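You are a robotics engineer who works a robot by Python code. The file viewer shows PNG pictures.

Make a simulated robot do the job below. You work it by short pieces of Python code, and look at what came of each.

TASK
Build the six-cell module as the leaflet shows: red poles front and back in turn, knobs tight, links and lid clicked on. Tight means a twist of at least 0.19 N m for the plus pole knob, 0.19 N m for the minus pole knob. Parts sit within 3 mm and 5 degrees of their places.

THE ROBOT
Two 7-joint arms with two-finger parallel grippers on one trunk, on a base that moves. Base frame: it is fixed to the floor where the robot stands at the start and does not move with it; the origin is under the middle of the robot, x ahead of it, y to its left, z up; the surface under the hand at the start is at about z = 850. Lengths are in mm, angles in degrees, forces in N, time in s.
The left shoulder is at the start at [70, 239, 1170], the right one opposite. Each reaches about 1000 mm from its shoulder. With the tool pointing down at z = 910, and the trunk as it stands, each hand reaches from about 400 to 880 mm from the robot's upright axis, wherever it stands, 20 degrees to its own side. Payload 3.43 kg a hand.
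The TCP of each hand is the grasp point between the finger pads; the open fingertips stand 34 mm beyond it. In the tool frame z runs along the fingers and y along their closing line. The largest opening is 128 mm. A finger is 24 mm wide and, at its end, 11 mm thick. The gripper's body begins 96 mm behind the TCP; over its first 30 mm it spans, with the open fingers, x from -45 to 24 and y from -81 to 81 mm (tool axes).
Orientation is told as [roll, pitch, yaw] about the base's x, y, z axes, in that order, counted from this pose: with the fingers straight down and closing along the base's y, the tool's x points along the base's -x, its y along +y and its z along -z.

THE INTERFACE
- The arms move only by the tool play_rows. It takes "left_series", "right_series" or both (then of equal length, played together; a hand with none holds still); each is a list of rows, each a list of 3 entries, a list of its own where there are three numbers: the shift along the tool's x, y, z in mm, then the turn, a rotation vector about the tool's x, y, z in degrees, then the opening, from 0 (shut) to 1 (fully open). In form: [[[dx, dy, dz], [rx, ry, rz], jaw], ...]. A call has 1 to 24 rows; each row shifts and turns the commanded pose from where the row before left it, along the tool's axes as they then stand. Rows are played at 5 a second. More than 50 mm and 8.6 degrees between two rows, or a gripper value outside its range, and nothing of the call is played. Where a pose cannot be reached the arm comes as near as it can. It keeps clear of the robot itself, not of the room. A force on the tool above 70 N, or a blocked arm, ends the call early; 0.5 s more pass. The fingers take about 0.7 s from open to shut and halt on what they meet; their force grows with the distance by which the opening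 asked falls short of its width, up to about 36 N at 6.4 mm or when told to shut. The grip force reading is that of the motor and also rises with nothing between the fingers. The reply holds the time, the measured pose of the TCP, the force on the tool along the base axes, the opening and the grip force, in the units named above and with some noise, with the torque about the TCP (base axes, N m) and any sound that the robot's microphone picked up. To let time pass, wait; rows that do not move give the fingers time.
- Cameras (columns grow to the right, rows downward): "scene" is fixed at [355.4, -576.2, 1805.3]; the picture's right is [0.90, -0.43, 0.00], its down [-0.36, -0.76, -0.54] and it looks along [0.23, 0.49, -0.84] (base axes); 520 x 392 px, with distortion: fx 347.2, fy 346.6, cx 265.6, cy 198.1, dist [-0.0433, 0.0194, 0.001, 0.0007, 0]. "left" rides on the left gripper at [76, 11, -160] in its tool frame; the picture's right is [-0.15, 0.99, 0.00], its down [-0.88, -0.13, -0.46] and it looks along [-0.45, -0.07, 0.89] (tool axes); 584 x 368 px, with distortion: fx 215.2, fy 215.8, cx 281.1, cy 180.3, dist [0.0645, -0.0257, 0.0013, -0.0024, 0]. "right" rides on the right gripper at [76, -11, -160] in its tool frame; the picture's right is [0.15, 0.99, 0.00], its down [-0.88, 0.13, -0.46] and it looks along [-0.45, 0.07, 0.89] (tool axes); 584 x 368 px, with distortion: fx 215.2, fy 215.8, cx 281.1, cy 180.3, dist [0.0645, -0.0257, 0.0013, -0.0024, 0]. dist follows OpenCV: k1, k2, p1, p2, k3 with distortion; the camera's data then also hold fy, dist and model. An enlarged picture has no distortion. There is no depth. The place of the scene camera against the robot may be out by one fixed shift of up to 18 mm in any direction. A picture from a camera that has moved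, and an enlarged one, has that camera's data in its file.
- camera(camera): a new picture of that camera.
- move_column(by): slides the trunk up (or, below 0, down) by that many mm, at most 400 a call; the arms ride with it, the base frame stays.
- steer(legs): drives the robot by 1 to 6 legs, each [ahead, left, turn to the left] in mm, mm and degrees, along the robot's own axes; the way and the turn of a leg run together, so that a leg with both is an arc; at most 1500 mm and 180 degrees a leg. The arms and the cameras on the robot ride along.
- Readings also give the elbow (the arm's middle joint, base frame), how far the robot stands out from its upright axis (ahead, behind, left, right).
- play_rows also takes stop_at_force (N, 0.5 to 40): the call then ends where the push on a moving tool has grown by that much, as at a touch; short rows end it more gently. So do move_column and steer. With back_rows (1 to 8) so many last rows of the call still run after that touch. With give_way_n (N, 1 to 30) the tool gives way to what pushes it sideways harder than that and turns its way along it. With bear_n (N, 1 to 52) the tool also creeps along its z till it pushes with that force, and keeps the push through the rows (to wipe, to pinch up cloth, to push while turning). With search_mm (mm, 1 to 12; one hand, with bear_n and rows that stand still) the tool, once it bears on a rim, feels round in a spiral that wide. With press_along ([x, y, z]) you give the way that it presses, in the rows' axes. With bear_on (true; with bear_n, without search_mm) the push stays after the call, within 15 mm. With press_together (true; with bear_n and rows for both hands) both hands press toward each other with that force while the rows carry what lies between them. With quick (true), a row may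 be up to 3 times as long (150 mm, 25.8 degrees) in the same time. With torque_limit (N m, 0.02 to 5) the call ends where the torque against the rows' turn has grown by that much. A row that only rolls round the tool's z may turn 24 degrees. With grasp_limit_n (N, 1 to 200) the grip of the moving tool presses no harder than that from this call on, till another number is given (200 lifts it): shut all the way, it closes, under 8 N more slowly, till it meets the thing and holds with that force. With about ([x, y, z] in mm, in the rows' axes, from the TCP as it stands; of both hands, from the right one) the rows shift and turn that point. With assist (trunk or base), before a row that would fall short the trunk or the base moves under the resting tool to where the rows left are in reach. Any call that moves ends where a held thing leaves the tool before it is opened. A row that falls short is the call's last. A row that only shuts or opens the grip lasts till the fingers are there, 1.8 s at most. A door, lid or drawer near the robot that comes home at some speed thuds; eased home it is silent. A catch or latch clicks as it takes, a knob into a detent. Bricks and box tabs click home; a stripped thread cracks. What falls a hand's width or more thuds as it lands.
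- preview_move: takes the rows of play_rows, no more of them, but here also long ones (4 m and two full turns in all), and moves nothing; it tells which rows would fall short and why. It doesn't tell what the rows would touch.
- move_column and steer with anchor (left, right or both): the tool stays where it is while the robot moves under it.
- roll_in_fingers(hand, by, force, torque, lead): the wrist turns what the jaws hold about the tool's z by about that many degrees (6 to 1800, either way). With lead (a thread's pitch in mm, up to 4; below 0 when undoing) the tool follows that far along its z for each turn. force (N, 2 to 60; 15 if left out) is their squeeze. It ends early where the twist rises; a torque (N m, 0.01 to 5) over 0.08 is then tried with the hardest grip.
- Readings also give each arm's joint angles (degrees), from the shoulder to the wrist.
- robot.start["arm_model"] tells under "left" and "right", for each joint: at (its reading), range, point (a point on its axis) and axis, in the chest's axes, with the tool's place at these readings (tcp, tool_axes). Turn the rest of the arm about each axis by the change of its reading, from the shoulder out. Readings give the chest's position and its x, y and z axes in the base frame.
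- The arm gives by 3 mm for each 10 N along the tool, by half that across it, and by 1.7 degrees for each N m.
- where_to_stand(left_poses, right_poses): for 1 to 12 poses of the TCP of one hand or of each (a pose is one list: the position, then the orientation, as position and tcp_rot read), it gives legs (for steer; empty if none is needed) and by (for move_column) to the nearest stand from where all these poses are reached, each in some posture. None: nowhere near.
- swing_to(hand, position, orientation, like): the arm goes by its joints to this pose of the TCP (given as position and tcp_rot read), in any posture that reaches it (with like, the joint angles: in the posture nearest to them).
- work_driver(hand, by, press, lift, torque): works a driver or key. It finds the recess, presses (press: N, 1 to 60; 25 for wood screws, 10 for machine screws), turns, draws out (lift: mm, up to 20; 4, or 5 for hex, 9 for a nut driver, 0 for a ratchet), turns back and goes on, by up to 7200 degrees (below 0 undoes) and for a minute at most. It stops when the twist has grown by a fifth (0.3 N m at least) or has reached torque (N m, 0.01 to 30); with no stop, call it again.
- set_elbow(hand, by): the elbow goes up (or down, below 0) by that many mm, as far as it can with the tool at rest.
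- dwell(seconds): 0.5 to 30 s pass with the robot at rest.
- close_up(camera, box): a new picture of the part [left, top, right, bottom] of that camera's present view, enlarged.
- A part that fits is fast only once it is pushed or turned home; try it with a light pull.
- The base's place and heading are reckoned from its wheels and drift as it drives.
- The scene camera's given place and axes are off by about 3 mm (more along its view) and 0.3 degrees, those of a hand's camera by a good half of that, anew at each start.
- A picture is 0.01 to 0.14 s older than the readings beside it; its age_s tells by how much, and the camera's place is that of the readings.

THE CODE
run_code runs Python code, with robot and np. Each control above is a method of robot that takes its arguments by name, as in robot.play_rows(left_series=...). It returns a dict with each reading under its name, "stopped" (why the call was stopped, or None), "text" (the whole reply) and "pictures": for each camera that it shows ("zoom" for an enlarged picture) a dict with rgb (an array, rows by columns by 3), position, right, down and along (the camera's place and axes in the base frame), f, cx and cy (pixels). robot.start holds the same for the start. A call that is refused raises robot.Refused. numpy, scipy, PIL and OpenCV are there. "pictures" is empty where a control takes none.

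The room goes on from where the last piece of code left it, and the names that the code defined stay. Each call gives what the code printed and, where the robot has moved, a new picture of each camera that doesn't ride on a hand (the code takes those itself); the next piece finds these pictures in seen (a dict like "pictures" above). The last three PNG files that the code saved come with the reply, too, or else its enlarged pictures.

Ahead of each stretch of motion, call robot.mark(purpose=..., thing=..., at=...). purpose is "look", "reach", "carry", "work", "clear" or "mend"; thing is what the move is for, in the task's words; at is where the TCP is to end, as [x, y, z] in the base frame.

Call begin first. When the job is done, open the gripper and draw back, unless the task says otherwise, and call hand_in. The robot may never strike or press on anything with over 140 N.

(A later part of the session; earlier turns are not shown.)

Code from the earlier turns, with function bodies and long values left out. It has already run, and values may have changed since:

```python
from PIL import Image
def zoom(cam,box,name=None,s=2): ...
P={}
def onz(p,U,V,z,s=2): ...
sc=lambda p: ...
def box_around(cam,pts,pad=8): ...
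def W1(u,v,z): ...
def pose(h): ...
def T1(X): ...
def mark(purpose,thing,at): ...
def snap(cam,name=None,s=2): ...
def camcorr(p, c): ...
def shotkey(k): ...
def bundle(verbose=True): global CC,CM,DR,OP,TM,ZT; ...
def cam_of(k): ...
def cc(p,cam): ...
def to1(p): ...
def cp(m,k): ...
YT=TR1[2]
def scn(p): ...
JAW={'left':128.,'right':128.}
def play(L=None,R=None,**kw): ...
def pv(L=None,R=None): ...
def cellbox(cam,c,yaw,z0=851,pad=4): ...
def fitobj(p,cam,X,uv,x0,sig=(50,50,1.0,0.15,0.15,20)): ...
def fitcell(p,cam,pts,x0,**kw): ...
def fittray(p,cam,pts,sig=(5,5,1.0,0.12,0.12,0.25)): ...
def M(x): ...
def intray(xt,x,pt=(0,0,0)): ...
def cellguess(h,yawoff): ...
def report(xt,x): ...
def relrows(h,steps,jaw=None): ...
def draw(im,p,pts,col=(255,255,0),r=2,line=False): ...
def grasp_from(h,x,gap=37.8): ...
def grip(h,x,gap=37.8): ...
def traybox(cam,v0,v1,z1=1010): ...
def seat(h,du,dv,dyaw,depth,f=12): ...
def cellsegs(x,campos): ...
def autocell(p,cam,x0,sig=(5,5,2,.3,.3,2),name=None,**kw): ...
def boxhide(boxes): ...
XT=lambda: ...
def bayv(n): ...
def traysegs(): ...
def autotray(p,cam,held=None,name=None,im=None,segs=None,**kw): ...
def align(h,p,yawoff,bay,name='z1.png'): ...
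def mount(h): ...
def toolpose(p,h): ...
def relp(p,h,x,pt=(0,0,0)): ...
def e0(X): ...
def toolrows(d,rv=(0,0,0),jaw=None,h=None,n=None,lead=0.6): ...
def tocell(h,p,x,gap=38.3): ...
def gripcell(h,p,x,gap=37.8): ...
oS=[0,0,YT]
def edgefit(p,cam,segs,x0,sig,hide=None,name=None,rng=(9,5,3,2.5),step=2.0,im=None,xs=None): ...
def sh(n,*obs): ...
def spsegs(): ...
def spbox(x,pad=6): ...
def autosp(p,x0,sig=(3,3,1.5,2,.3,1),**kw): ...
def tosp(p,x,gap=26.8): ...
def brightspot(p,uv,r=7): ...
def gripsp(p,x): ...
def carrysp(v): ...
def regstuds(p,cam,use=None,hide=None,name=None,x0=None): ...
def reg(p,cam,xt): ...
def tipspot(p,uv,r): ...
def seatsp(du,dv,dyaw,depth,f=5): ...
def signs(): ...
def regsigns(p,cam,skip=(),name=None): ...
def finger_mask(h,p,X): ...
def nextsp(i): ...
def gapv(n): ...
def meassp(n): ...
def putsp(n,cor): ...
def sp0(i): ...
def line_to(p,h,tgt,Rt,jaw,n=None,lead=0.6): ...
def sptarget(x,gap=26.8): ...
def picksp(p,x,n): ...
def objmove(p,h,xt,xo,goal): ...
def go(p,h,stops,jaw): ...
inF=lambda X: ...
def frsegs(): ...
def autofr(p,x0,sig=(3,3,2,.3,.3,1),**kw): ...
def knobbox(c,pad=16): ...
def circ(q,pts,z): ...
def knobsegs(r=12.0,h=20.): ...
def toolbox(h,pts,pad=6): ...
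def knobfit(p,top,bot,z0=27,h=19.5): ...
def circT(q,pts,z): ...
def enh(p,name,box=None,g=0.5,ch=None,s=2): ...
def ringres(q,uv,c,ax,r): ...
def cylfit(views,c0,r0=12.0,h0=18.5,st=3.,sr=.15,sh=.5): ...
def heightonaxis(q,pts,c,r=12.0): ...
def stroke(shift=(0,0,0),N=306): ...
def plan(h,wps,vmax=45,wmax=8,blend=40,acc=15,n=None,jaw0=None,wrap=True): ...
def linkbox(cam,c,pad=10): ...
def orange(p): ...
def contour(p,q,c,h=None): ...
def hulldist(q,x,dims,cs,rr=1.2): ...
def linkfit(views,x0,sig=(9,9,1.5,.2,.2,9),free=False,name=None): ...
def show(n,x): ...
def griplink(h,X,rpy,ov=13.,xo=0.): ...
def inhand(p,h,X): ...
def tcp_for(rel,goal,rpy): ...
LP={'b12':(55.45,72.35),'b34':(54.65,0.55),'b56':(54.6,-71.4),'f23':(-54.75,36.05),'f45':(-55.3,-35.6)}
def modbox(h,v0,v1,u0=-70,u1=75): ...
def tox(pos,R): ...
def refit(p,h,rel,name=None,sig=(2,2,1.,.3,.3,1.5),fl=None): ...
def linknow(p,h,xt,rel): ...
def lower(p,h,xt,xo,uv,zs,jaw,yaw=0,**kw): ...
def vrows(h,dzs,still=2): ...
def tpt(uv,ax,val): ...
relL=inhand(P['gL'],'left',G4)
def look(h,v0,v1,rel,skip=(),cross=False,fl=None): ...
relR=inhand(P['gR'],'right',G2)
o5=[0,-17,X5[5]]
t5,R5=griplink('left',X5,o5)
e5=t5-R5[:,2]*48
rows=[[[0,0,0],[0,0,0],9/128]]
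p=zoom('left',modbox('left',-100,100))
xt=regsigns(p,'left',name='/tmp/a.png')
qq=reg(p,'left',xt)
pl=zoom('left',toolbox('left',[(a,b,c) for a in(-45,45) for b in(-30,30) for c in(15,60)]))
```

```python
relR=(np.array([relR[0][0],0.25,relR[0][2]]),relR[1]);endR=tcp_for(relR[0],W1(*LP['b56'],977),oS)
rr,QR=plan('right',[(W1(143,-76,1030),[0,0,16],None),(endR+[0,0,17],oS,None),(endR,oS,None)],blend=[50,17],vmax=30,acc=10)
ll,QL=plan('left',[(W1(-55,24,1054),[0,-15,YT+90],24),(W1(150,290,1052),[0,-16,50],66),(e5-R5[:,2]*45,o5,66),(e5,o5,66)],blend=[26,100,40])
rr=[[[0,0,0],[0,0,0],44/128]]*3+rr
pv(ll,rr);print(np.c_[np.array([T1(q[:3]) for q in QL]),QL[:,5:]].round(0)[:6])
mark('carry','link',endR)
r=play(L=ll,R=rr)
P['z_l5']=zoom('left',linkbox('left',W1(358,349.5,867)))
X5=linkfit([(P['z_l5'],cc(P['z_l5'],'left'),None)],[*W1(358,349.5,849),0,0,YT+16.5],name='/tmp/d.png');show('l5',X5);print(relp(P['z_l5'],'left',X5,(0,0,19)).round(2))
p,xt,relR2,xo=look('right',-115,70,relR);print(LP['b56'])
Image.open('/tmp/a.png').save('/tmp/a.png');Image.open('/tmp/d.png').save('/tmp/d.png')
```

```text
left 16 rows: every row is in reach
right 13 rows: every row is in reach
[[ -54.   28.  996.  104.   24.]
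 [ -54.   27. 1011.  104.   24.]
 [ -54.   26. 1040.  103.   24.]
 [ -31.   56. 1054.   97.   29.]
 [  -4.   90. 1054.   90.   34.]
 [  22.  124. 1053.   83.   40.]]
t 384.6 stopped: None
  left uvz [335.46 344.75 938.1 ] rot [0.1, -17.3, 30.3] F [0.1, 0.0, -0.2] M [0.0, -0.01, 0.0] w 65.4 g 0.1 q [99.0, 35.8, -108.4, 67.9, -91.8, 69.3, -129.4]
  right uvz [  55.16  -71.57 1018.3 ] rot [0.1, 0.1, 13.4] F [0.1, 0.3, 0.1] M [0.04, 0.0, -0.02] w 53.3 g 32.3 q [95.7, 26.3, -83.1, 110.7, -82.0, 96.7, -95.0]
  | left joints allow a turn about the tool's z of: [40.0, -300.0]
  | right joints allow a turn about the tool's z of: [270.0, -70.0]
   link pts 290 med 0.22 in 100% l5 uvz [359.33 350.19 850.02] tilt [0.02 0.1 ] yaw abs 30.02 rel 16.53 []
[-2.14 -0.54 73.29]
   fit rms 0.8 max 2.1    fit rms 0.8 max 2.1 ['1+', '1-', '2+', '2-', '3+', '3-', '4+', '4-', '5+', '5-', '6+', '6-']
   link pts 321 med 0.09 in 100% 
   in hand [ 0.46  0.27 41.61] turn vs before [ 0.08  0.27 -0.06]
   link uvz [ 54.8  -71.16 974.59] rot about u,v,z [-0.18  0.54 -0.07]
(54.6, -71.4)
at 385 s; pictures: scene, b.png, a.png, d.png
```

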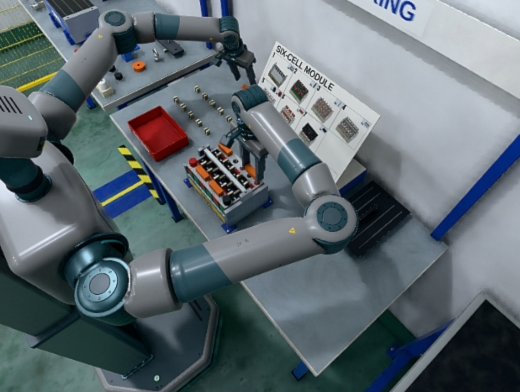

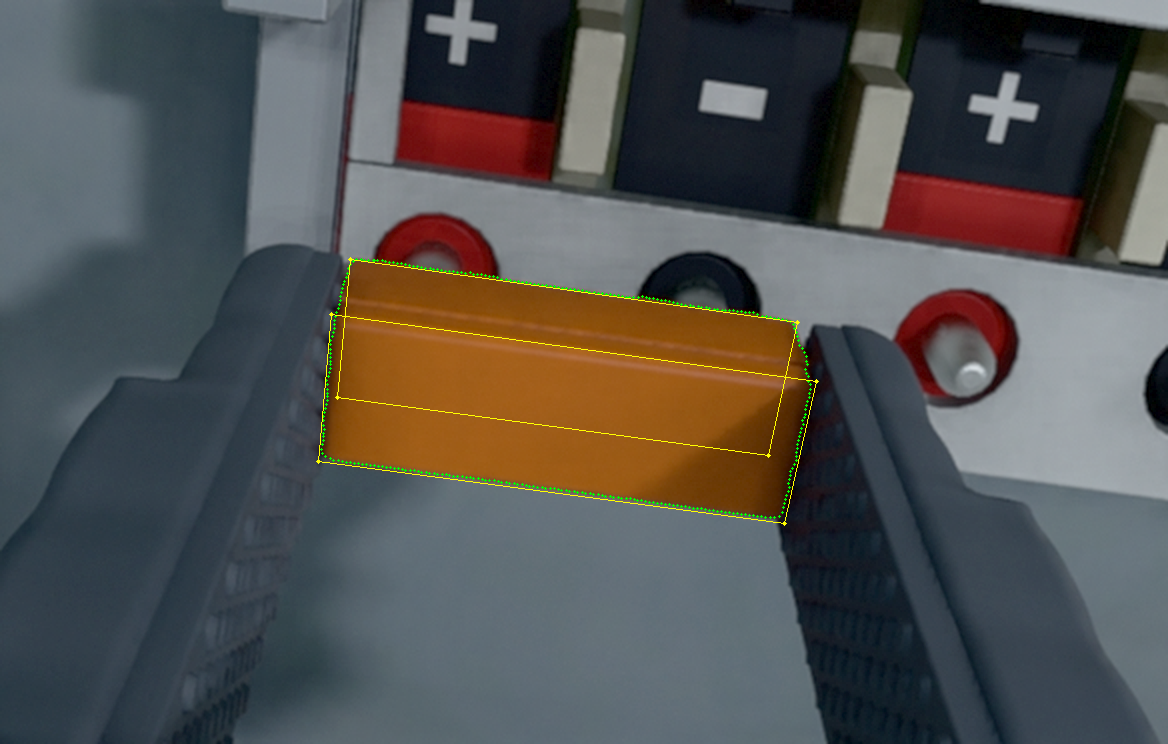

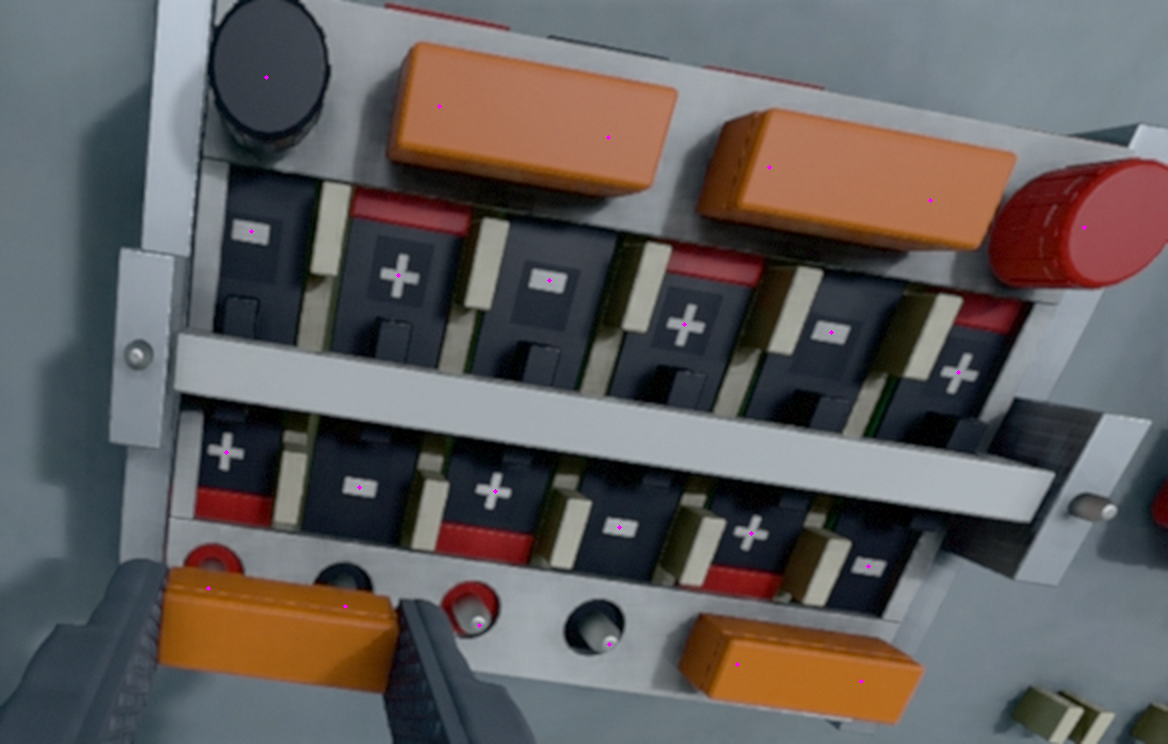

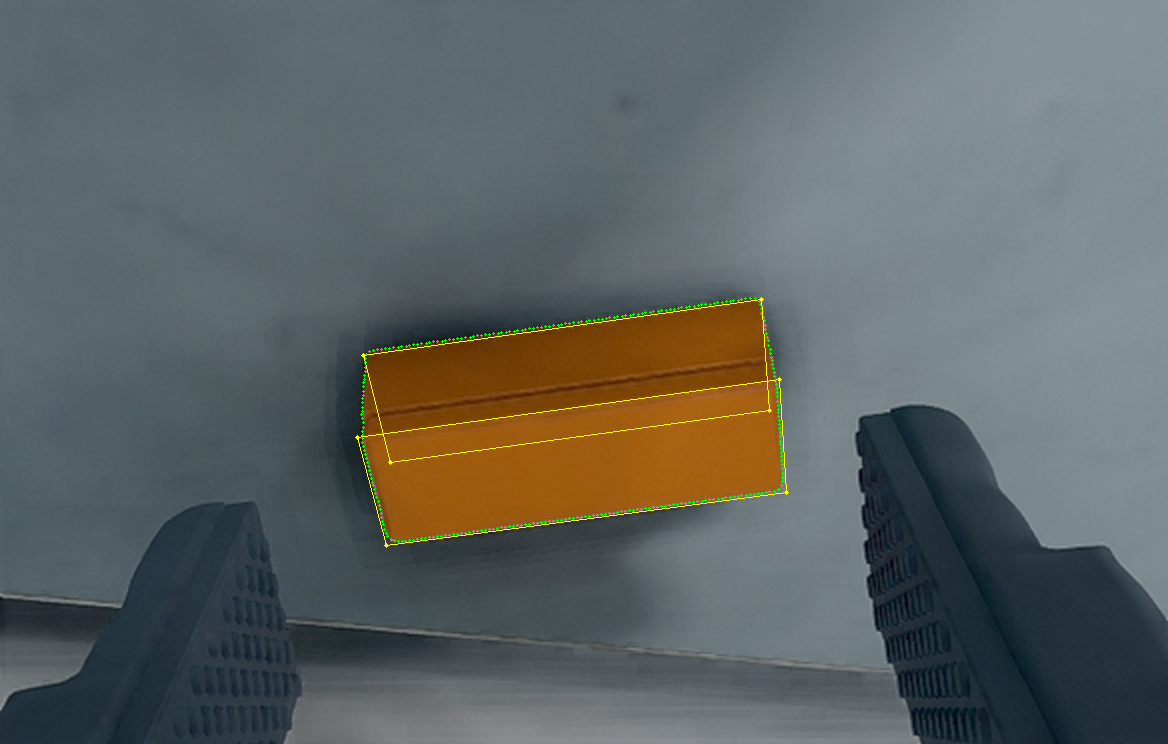

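```python
r=lower(p,'right',xt,xo,LP['b56'],[970,963,957,952,948,945,943,943,943],44,stop_at_force=18)
p,xt,relR3,xo=look('right',-115,70,relR2)
```

```text
t 386.7 stopped: None
  right uvz [ 54.82 -72.11 993.  ] rot [0.3, -0.4, 13.5] F [1.5, 2.0, 16.6] M [-0.14, 0.28, 0.02] w 53.3 g 32.3 q [93.5, 26.7, -84.3, 111.8, -85.0, 95.2, -94.7]
  | right joints allow a turn about the tool's z of: [270.0, -70.0]
  | heard: snap
   fit rms 0.8 max 2.0    fit rms 0.8 max 2.1 ['1+', '1-', '2+', '2-', '3+', '3-', '4+', '4-', '5+', '5-', '6+', '6-']
   link pts 320 med 0.07 in 100% 
   in hand [ 0.37  0.32 41.92] turn vs before [0.04 0.23 0.04]
   link uvz [ 54.67 -71.08 949.6 ] rot about u,v,z [-0.02  0.25 -0.09]
at 387 s; pictures: scene, a.png, c.png, b.png
```

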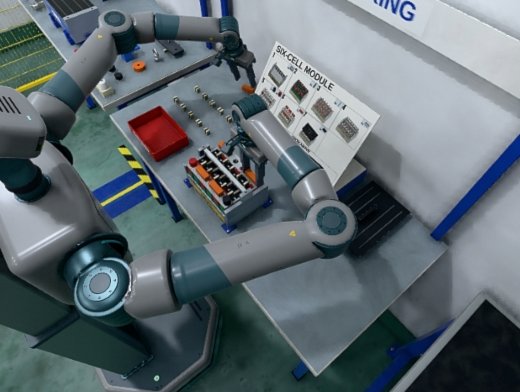

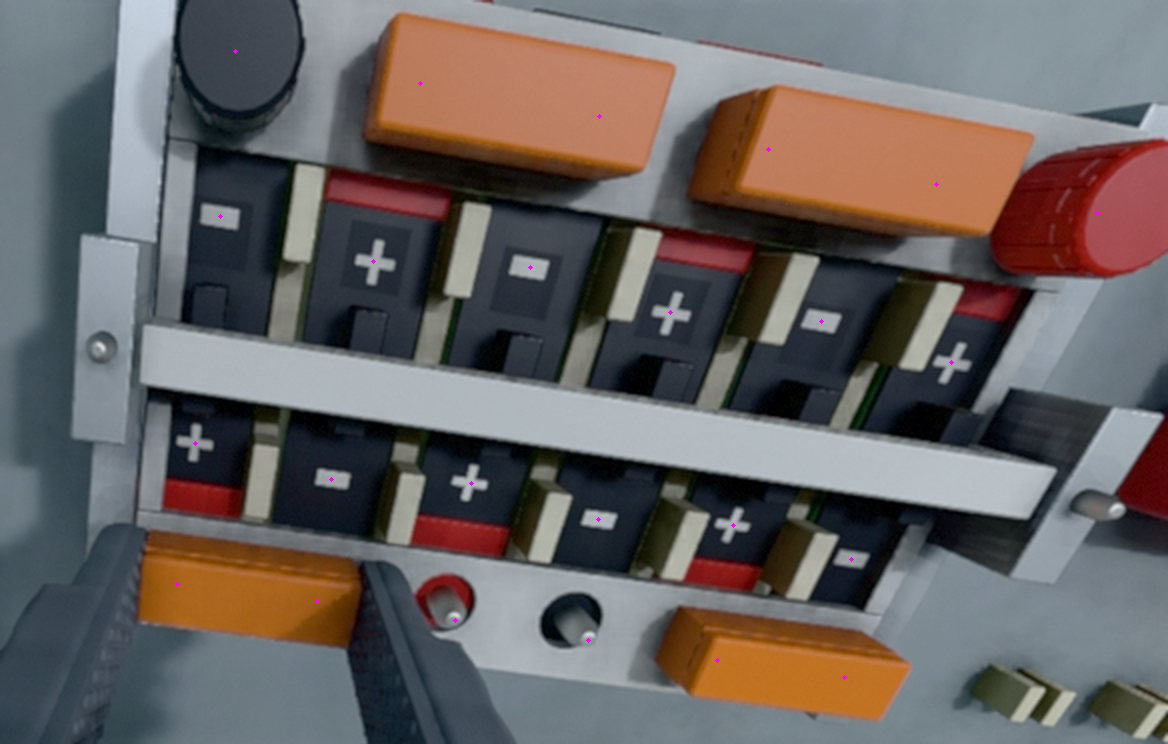

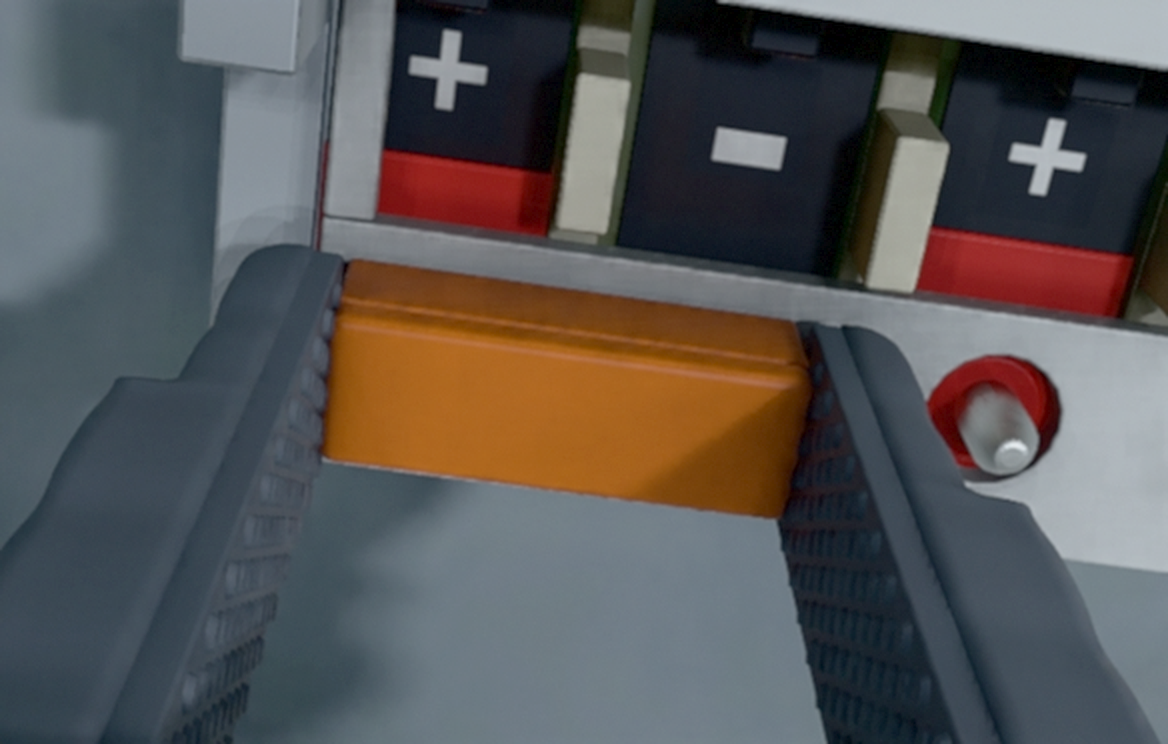

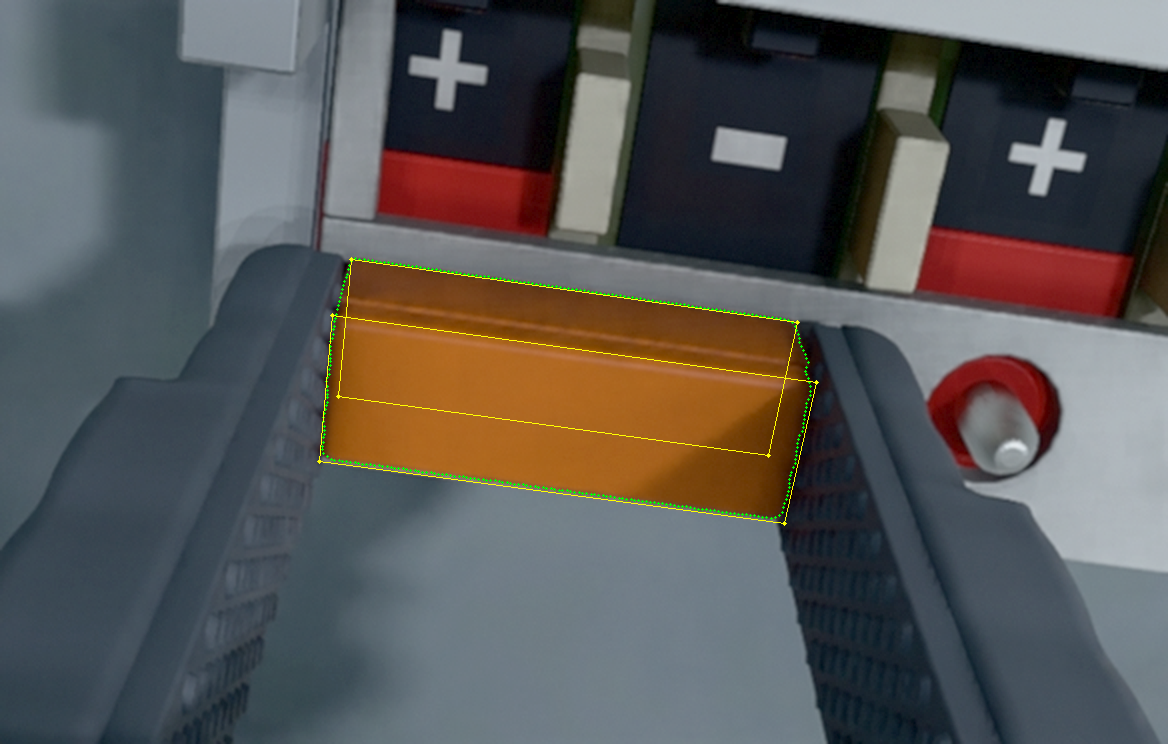

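```python
mark('work','link',pose('right')[0])
r=play(R=vrows('right',[4,3.6]))
P['lid_s']=sc(zoom('scene',[325,165,425,265]));enh(P['lid_s'],'/tmp/a.png',g=.5)
print([k for k in P if 'lid' in k.lower()], len(P))
```

```text
t 387.6 stopped: None
  right uvz [ 54.92 -72.13 993.  ] rot [0.3, -0.3, 13.4] F [0.4, 2.3, 0.4] M [0.03, 0.13, 0.01] w 53.3 g 32.3 q [93.6, 26.7, -84.2, 111.9, -84.8, 95.3, -94.6]
  | right joints allow a turn about the tool's z of: [270.0, -70.0]
['s_lid', 'lid_s'] 110
at 388 s; pictures: scene, a.png
```

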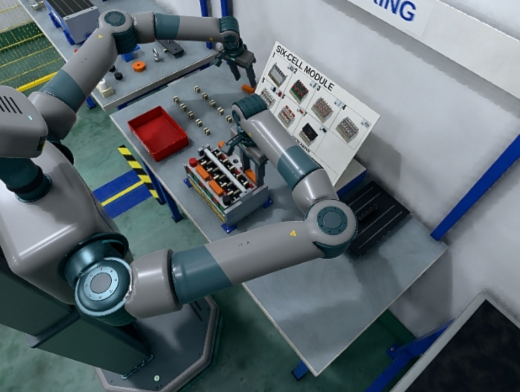

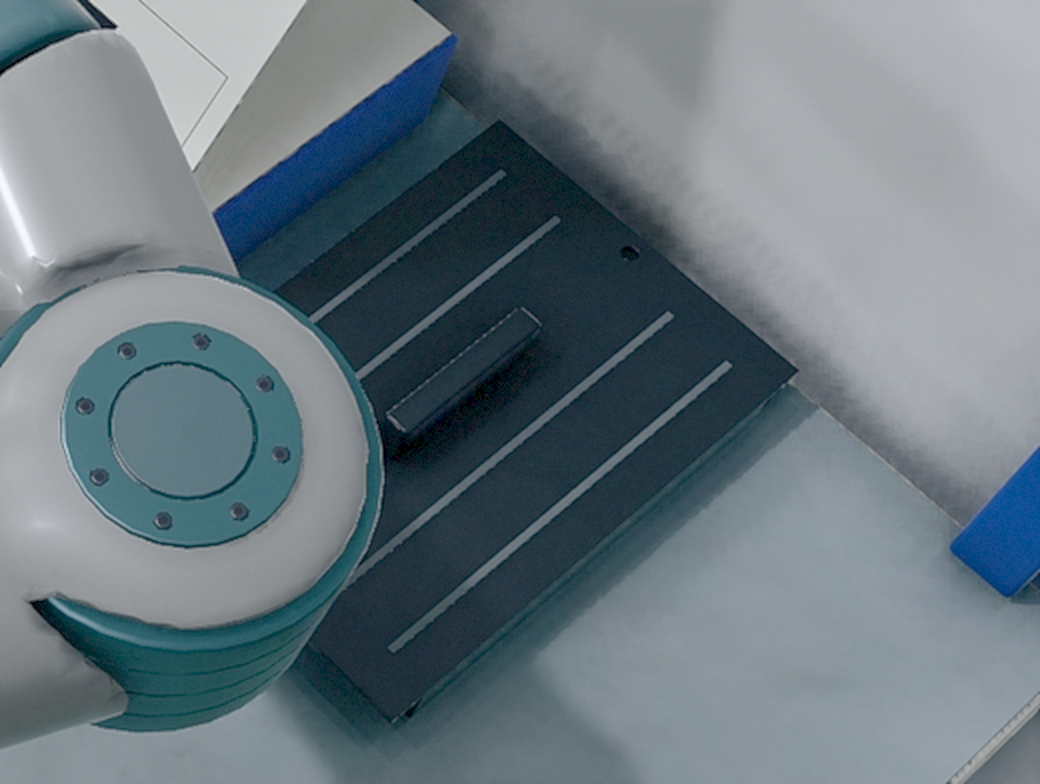

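```python
r=play(R=vrows('right',[1.2]))
enh(P['s_lid'],'/tmp/a.png',g=.5)
print(list(P))
z=zoom('scene',[250,108,290,148]);enh(z,'/tmp/b.png',g=.6)
```

```text
t 388.3 stopped: None
  right uvz [ 54.92 -72.13 993.  ] rot [0.3, -0.3, 13.5] F [0.5, 4.0, -2.8] M [0.05, 0.21, 0.0] w 53.3 g 32.6 q [93.6, 26.7, -84.2, 112.0, -84.8, 95.3, -94.5]
  | right joints allow a turn about the tool's z of: [270.0, -70.0]
['r_tray', 'l_tray', 'l_sp', 'r_A', 'l_A', 'r_tray2', 's_left', 'l_B', 'l_C', 'r_D', 'r_fr', 'r_sp', 's_R', 's_lid', 's_DE', 's_leaf', 's_mid', 's_floor', 'r_floor', 's_rt', 'r_rt', 'r2_tray', 'l2_tray', 's2_tray', 'l3', 'l3_A', 'l4', 'r_F', 'l5', 'l6', 'l7', 's3', 'r_F2', 'l_C2', 'l_C3', 'r6', 'l_C4', 'r7', 'l8', 'r_E', 's_fr', 'l9', 'l10', 'l11', 'r8', 'r9', 'l_sp2', 'r10', 'r11', 's_cells', 'l12', 's12', 'r12', 'l13', 's13', 'lsp', 'sl', 's14', 'l15', 'r_fr2', 's_fr2', 's_kn', 'l_l3', 'r_f3', 's_f3', 'r_f4', 's_f4', 'r_k1', 's_f5', 'r_k2', 'r_k3', 'r_k4', 's_k4', 's_k5', 'r_k5', 's_k6', 'r_k6', 's_k7', 'r_k7', 'r_k8', 'l_k8', 'r_k9', 'l_k9', 'r_b1', 's_b1', 'r_b2', 'r_b3', 'r_b4', 's_b4', 's_b5', 'r_b5', 'r_b6', 'r_b7', 'r_b8', 'r_l1', 's_kk', 's_k1f', 's_k6f', 'z_l1', 'z_l2', 'z_l3', 'gR', 'gL', 'h', 'hl', 'c12', 'f45', 'z_l4', 'z_l5', 'lid_s']
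at 388 s; pictures: scene, a.png, b.png
```

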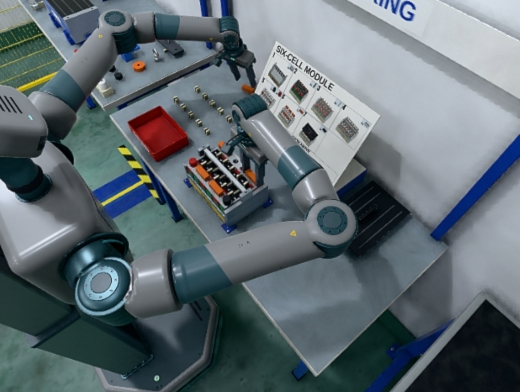

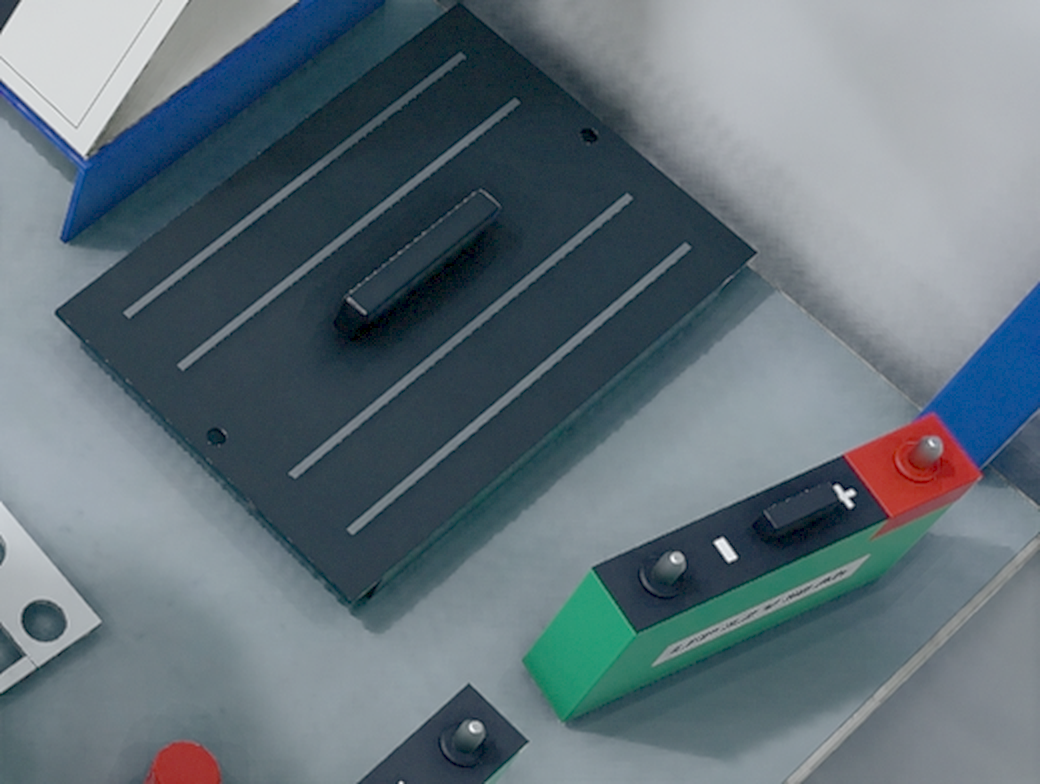

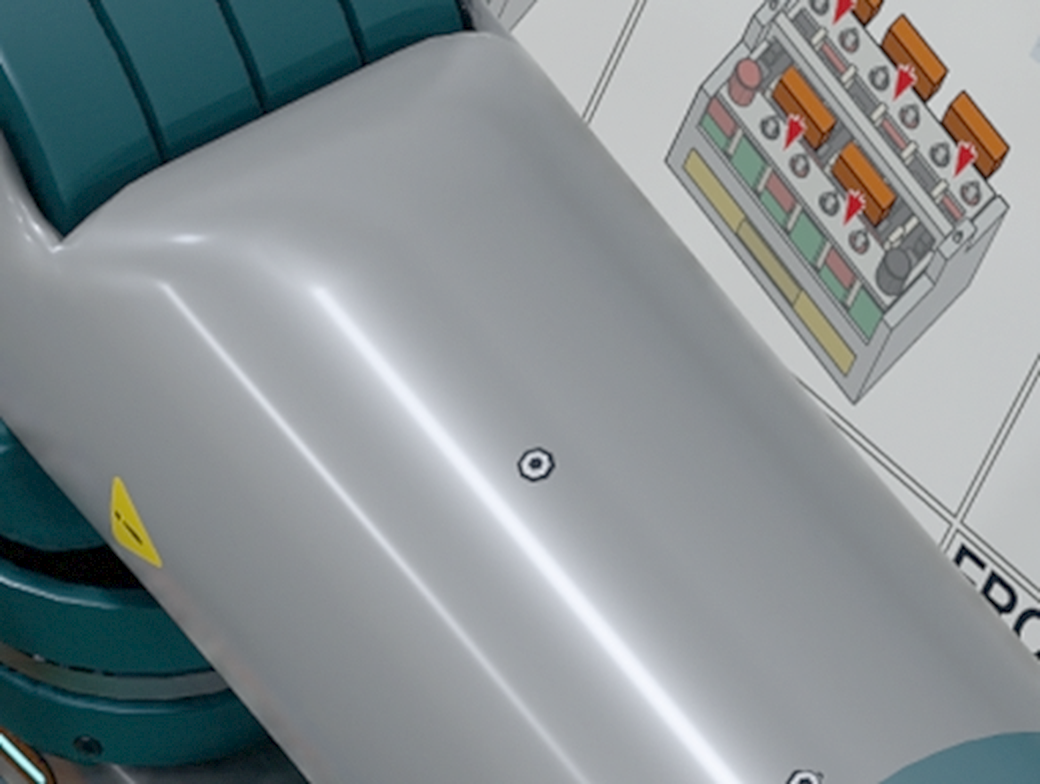

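```python
ps=P['s_lid'];print({k:ps[k] for k in ps if k!='rgb'});print({k:P['lid_s'][k] for k in ps if k!='rgb'})
pr=P['r_l1'];im=Image.fromarray(np.clip((pr['rgb']/255.)**0.5*255,0,255).astype('uint8')).crop((20,85,220,245)).resize((1200,960),Image.LANCZOS);im.save('/tmp/a.png')
enh(P['s_leaf'],'/tmp/b.png',g=.6)
```

```text
{'position': array([ 355.4, -576.2, 1805.3]), 'right': array([ 0.9 , -0.43,  0.  ]), 'down': array([-0.36, -0.76, -0.54]), 'along': array([ 0.23,  0.49, -0.84]), 'f': 1342.5, 'cx': -186.1, 'cy': 71.1, 'age_s': 0.066}
{'position': array([ 361.14, -573.48, 1802.87]), 'right': array([ 0.9 , -0.43,  0.  ]), 'down': array([-0.36, -0.76, -0.54]), 'along': array([ 0.24,  0.49, -0.84]), 'f': 1345.8, 'cx': -166.9, 'cy': 129.9, 'age_s': 0.068}
at 388 s; pictures: a.png, b.png
```

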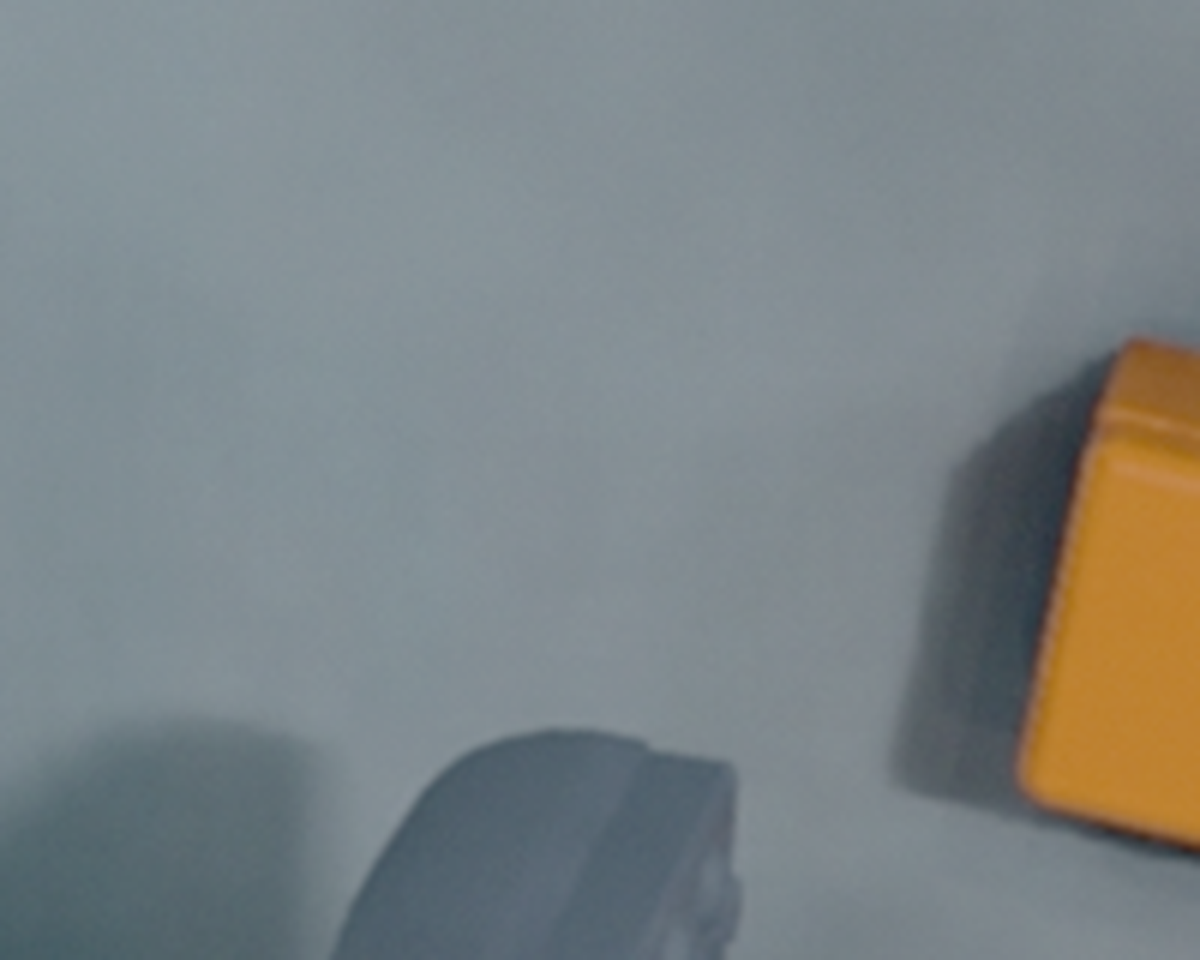

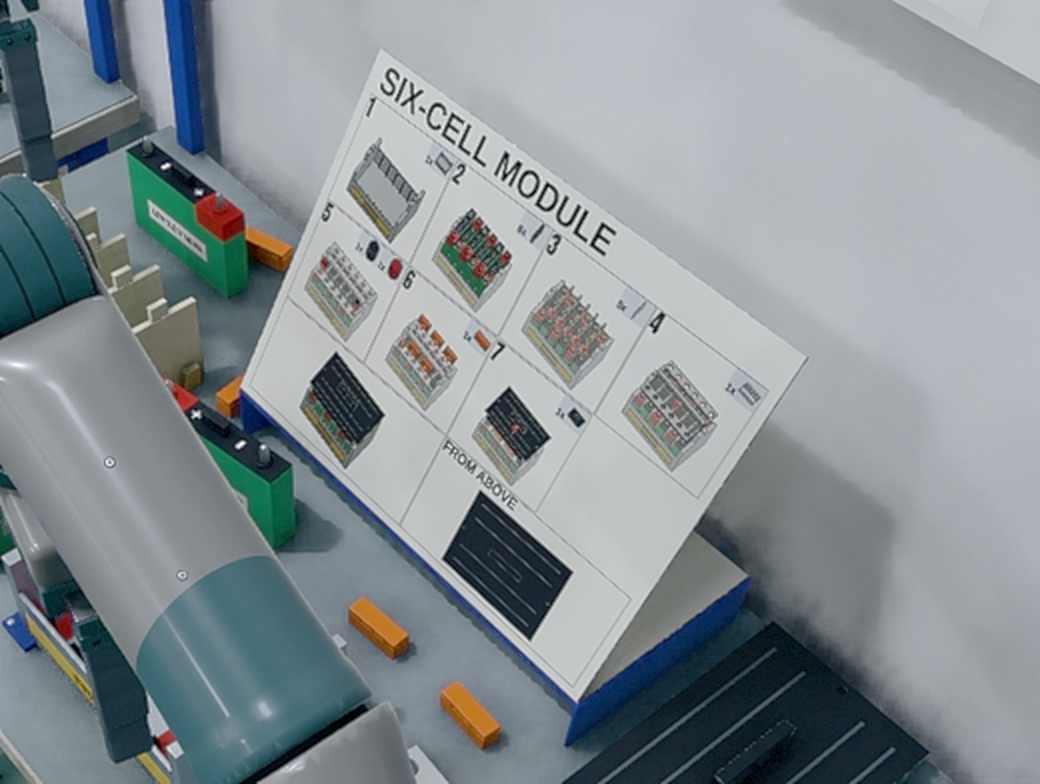

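```python
qs=scn(sc(P['s_lid']));q2=scn(P['lid_s'])
for z in(858,862,866):
    H=np.array([T1(onz(qs,*uv,z)) for uv in[(588,135),(217,436)]]);C=np.array([T1(onz(qs,*uv,z)) for uv in[(458,3),(757,253),(349,603),(55,314)]])
    S_=np.array([T1(onz(qs,*uv,z)) for uv in[(464,55),(518,101),(630,197),(688,246),(349,532),(291,475),(180,368),(126,316)]])
    c=H.mean(0);ax=(H[0]-H[1]);L_=np.linalg.norm(ax);ax/=L_;ay=np.array([-ax[1],ax[0],0]);B=np.array([ax,ay])
    print(z,'centre',c.round(1),'holes',L_.round(1),'yaw rel',np.degrees(np.arctan2(ax[1],ax[0])).round(2));print(((C-c)@B.T).round(1).tolist());print(((S_-c)@B.T).round(1).tolist())
    for zh in(z+14,z+18,z+22):print('  ',zh,((np.array([T1(onz(qs,*uv,zh)) for uv in[(483,189),(501,205),(363,314),(345,298)]])-c)@B.T).round(1).tolist())
print([T1(onz(q2,*uv,862)) for uv in[(629,253),(499,121),(797,371),(392,720)]],[T1(onz(qs,*uv,862)) for uv in[(588,135),(458,3),(757,253),(349,603)]])
print('stand',T1(onz(qs,66,240,848.3)),T1(onz(qs,83,165,908)),T1(onz(q2,457,39,908)),T1(onz(q2,441,88,848.3)))
```

```text
858 centre [ 283.8 -356.1  858. ] holes 223.7 yaw rel 0.03
[[121.2, 80.3], [120.8, -81.3], [-123.8, -80.7], [-123.2, 79.5]]
[[102.3, 60.3], [102.1, 30.0], [101.5, -31.0], [101.4, -61.3], [-102.0, -60.7], [-101.6, -30.0], [-101.5, 30.4], [-101.5, 60.8]]
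   872 [[47.3, 6.8], [47.1, -3.0], [-34.7, -2.1], [-34.9, 7.4]]
   876 [[44.5, 5.8], [44.4, -3.9], [-37.1, -3.0], [-37.3, 6.5]]
   880 [[41.8, 4.9], [41.6, -4.8], [-39.5, -3.9], [-39.7, 5.5]]
862 centre [ 281.3 -357.   862. ] holes 222.7 yaw rel 0.03
[[120.7, 80.0], [120.3, -81.0], [-123.3, -80.4], [-122.6, 79.2]]
[[101.9, 60.1], [101.7, 29.9], [101.0, -30.9], [101.0, -61.1], [-101.6, -60.5], [-101.2, -29.9], [-101.1, 30.3], [-101.1, 60.5]]
   876 [[47.0, 6.7], [46.9, -3.0], [-34.6, -2.1], [-34.8, 7.4]]
   880 [[44.3, 5.8], [44.1, -3.9], [-37.0, -3.0], [-37.2, 6.4]]
   884 [[41.5, 4.8], [41.4, -4.8], [-39.4, -3.9], [-39.5, 5.5]]
866 centre [ 278.8 -357.9  866. ] holes 221.8 yaw rel 0.03
[[120.2, 79.6], [119.8, -80.6], [-122.7, -80.0], [-122.1, 78.8]]
[[101.4, 59.8], [101.2, 29.7], [100.6, -30.8], [100.6, -60.8], [-101.2, -60.2], [-100.8, -29.7], [-100.7, 30.1], [-100.6, 60.3]]
   880 [[46.8, 6.7], [46.6, -3.0], [-34.5, -2.1], [-34.6, 7.3]]
   884 [[44.0, 5.7], [43.9, -3.9], [-36.9, -3.0], [-37.0, 6.4]]
   888 [[41.3, 4.8], [41.1, -4.8], [-39.3, -3.9], [-39.4, 5.4]]
[array([ 392.58, -357.12,  862.  ]), array([ 401.83, -277.36,  862.  ]), array([ 401.24, -437.64,  862.  ]), array([ 159.42, -437.6 ,  862.  ])] [array([ 392.66, -356.92,  862.  ]), array([ 401.94, -276.94,  862.  ]), array([ 401.66, -437.9 ,  862.  ]), array([ 158.07, -437.4 ,  862.  ])]
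stand [ 193.42 -251.23  848.3 ] [ 191.42 -250.63  908.  ] [ 385.6  -252.28  908.  ] [ 405.8  -244.94  848.3 ]
at 388 s; pictures: none, as the robot has not moved
```

```python
mark('clear','link',pose('right')[0])
r=play(R=[[[0,0,0],[0,0,0],59/128]])
X5b=X5.copy();X5b[2]=849.6
tL,RL=griplink('left',X5b,[0,-17,X5[5]],ov=12.5)
ll=line_to(P['z_l5'],'left',tL,RL,65)
eR=W1(279,-357.7,972)
rr,QR=plan('right',[(W1(56,-73,1040),oS,59),(W1(150,-340,1040),oS,44),(eR+[0,0,30],oS,40),(eR,oS,40)],blend=[22,80,30])
pv(ll,rr);print(np.c_[np.array([T1(q[:3]) for q in QR]),QR[:,5:]].round(0))
```

```text
t 389.5 stopped: None
  right uvz [ 54.   -72.53 993.8 ] rot [0.3, -0.2, 13.4] F [-0.1, -0.3, 0.3] M [-0.02, 0.01, 0.02] w 59.2 g 0.1 q [93.5, 26.7, -84.2, 111.9, -84.7, 95.3, -94.6]
  | right joints allow a turn about the tool's z of: [270.0, -70.0]
left 6 rows: every row is in reach
right 13 rows: every row is in reach
[[  54.  -73.  994.   13.   59.]
 [  55.  -73. 1008.   13.   59.]
 [  58.  -78. 1035.   13.   59.]
 [  71. -117. 1040.   13.   57.]
 [  85. -157. 1040.   13.   54.]
 [  99. -196. 1040.   13.   52.]
 [ 113. -236. 1040.   13.   50.]
 [ 128. -276. 1040.   13.   48.]
 [ 149. -312. 1037.   13.   45.]
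 [ 181. -339. 1030.   13.   43.]
 [ 220. -350. 1019.   13.   42.]
 [ 260. -355. 1007.   13.   41.]
 [ 278. -358.  986.   13.   40.]
 [ 279. -358.  972.   13.   40.]]
at 390 s; pictures: scene
```

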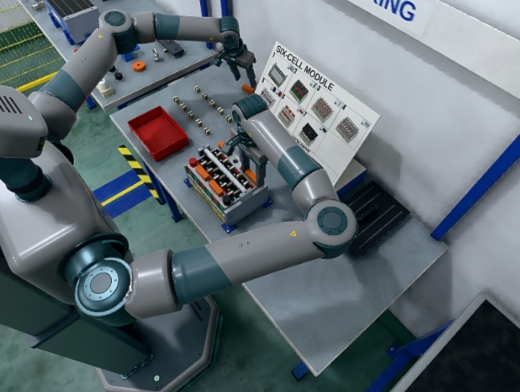

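```python
mark('reach','link and lid',eR)
r=play(L=ll,R=rr)
P['gL']=zoom('left',toolbox('left',[(a,b,c) for a in(-25,25) for b in(-50,50) for c in(15,50)]))
G5=linkfit([(P['gL'],cc(P['gL'],'left'),None)],X5b,sig=(9,9,3,.2,.2,9),name='/tmp/a.png');show('l5',G5);print(relp(P['gL'],'left',G5,(0,0,19)).round(2),(toolpose(P['gL'],'left')[1].T@M(G5)).round(3))
P['r_lid']=zoom('right',box_around('right',[W1(u,v,865) for u in(152,408) for v in(-445,-270)],4));enh(P['r_lid'],'/tmp/b.png',g=.5)
P['r_lidh']=zoom('right',box_around('right',[W1(u,v,z) for u in(230,330) for v in(-380,-335) for z in(865,890)],4));enh(P['r_lidh'],'/tmp/c.png',g=.45)
```

```text
t 393.5 stopped: None
  left uvz [348.94 349.54 890.7 ] rot [0.1, -17.0, 29.8] F [0.4, 0.3, 1.1] M [0.03, 0.03, 0.02] w 65.4 g 0.1 q [94.5, 33.9, -108.1, 62.4, -92.1, 65.8, -132.7]
  right uvz [ 279.26 -357.09  973.9 ] rot [-0.4, -0.6, 13.6] F [0.0, -0.2, -0.1] M [0.01, 0.01, 0.0] w 40.2 g 0.0 q [91.6, 36.6, -84.4, 62.4, -92.5, 95.8, -154.7]
  | left joints allow a turn about the tool's z of: [30.0, -300.0]
  | right joints allow a turn about the tool's z of: [330.0, -10.0]
   link pts 346 med 0.21 in 97% l5 uvz [357.99 349.76 849.02] tilt [0.06 0.19] yaw abs 30.09 rel 16.60 []
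[-1.26 -0.71 23.75] [[-0.95  0.   -0.3 ]
 [ 0.    1.    0.  ]
 [ 0.3  -0.   -0.95]]
at 393 s; pictures: scene, a.png, b.png, c.png
```

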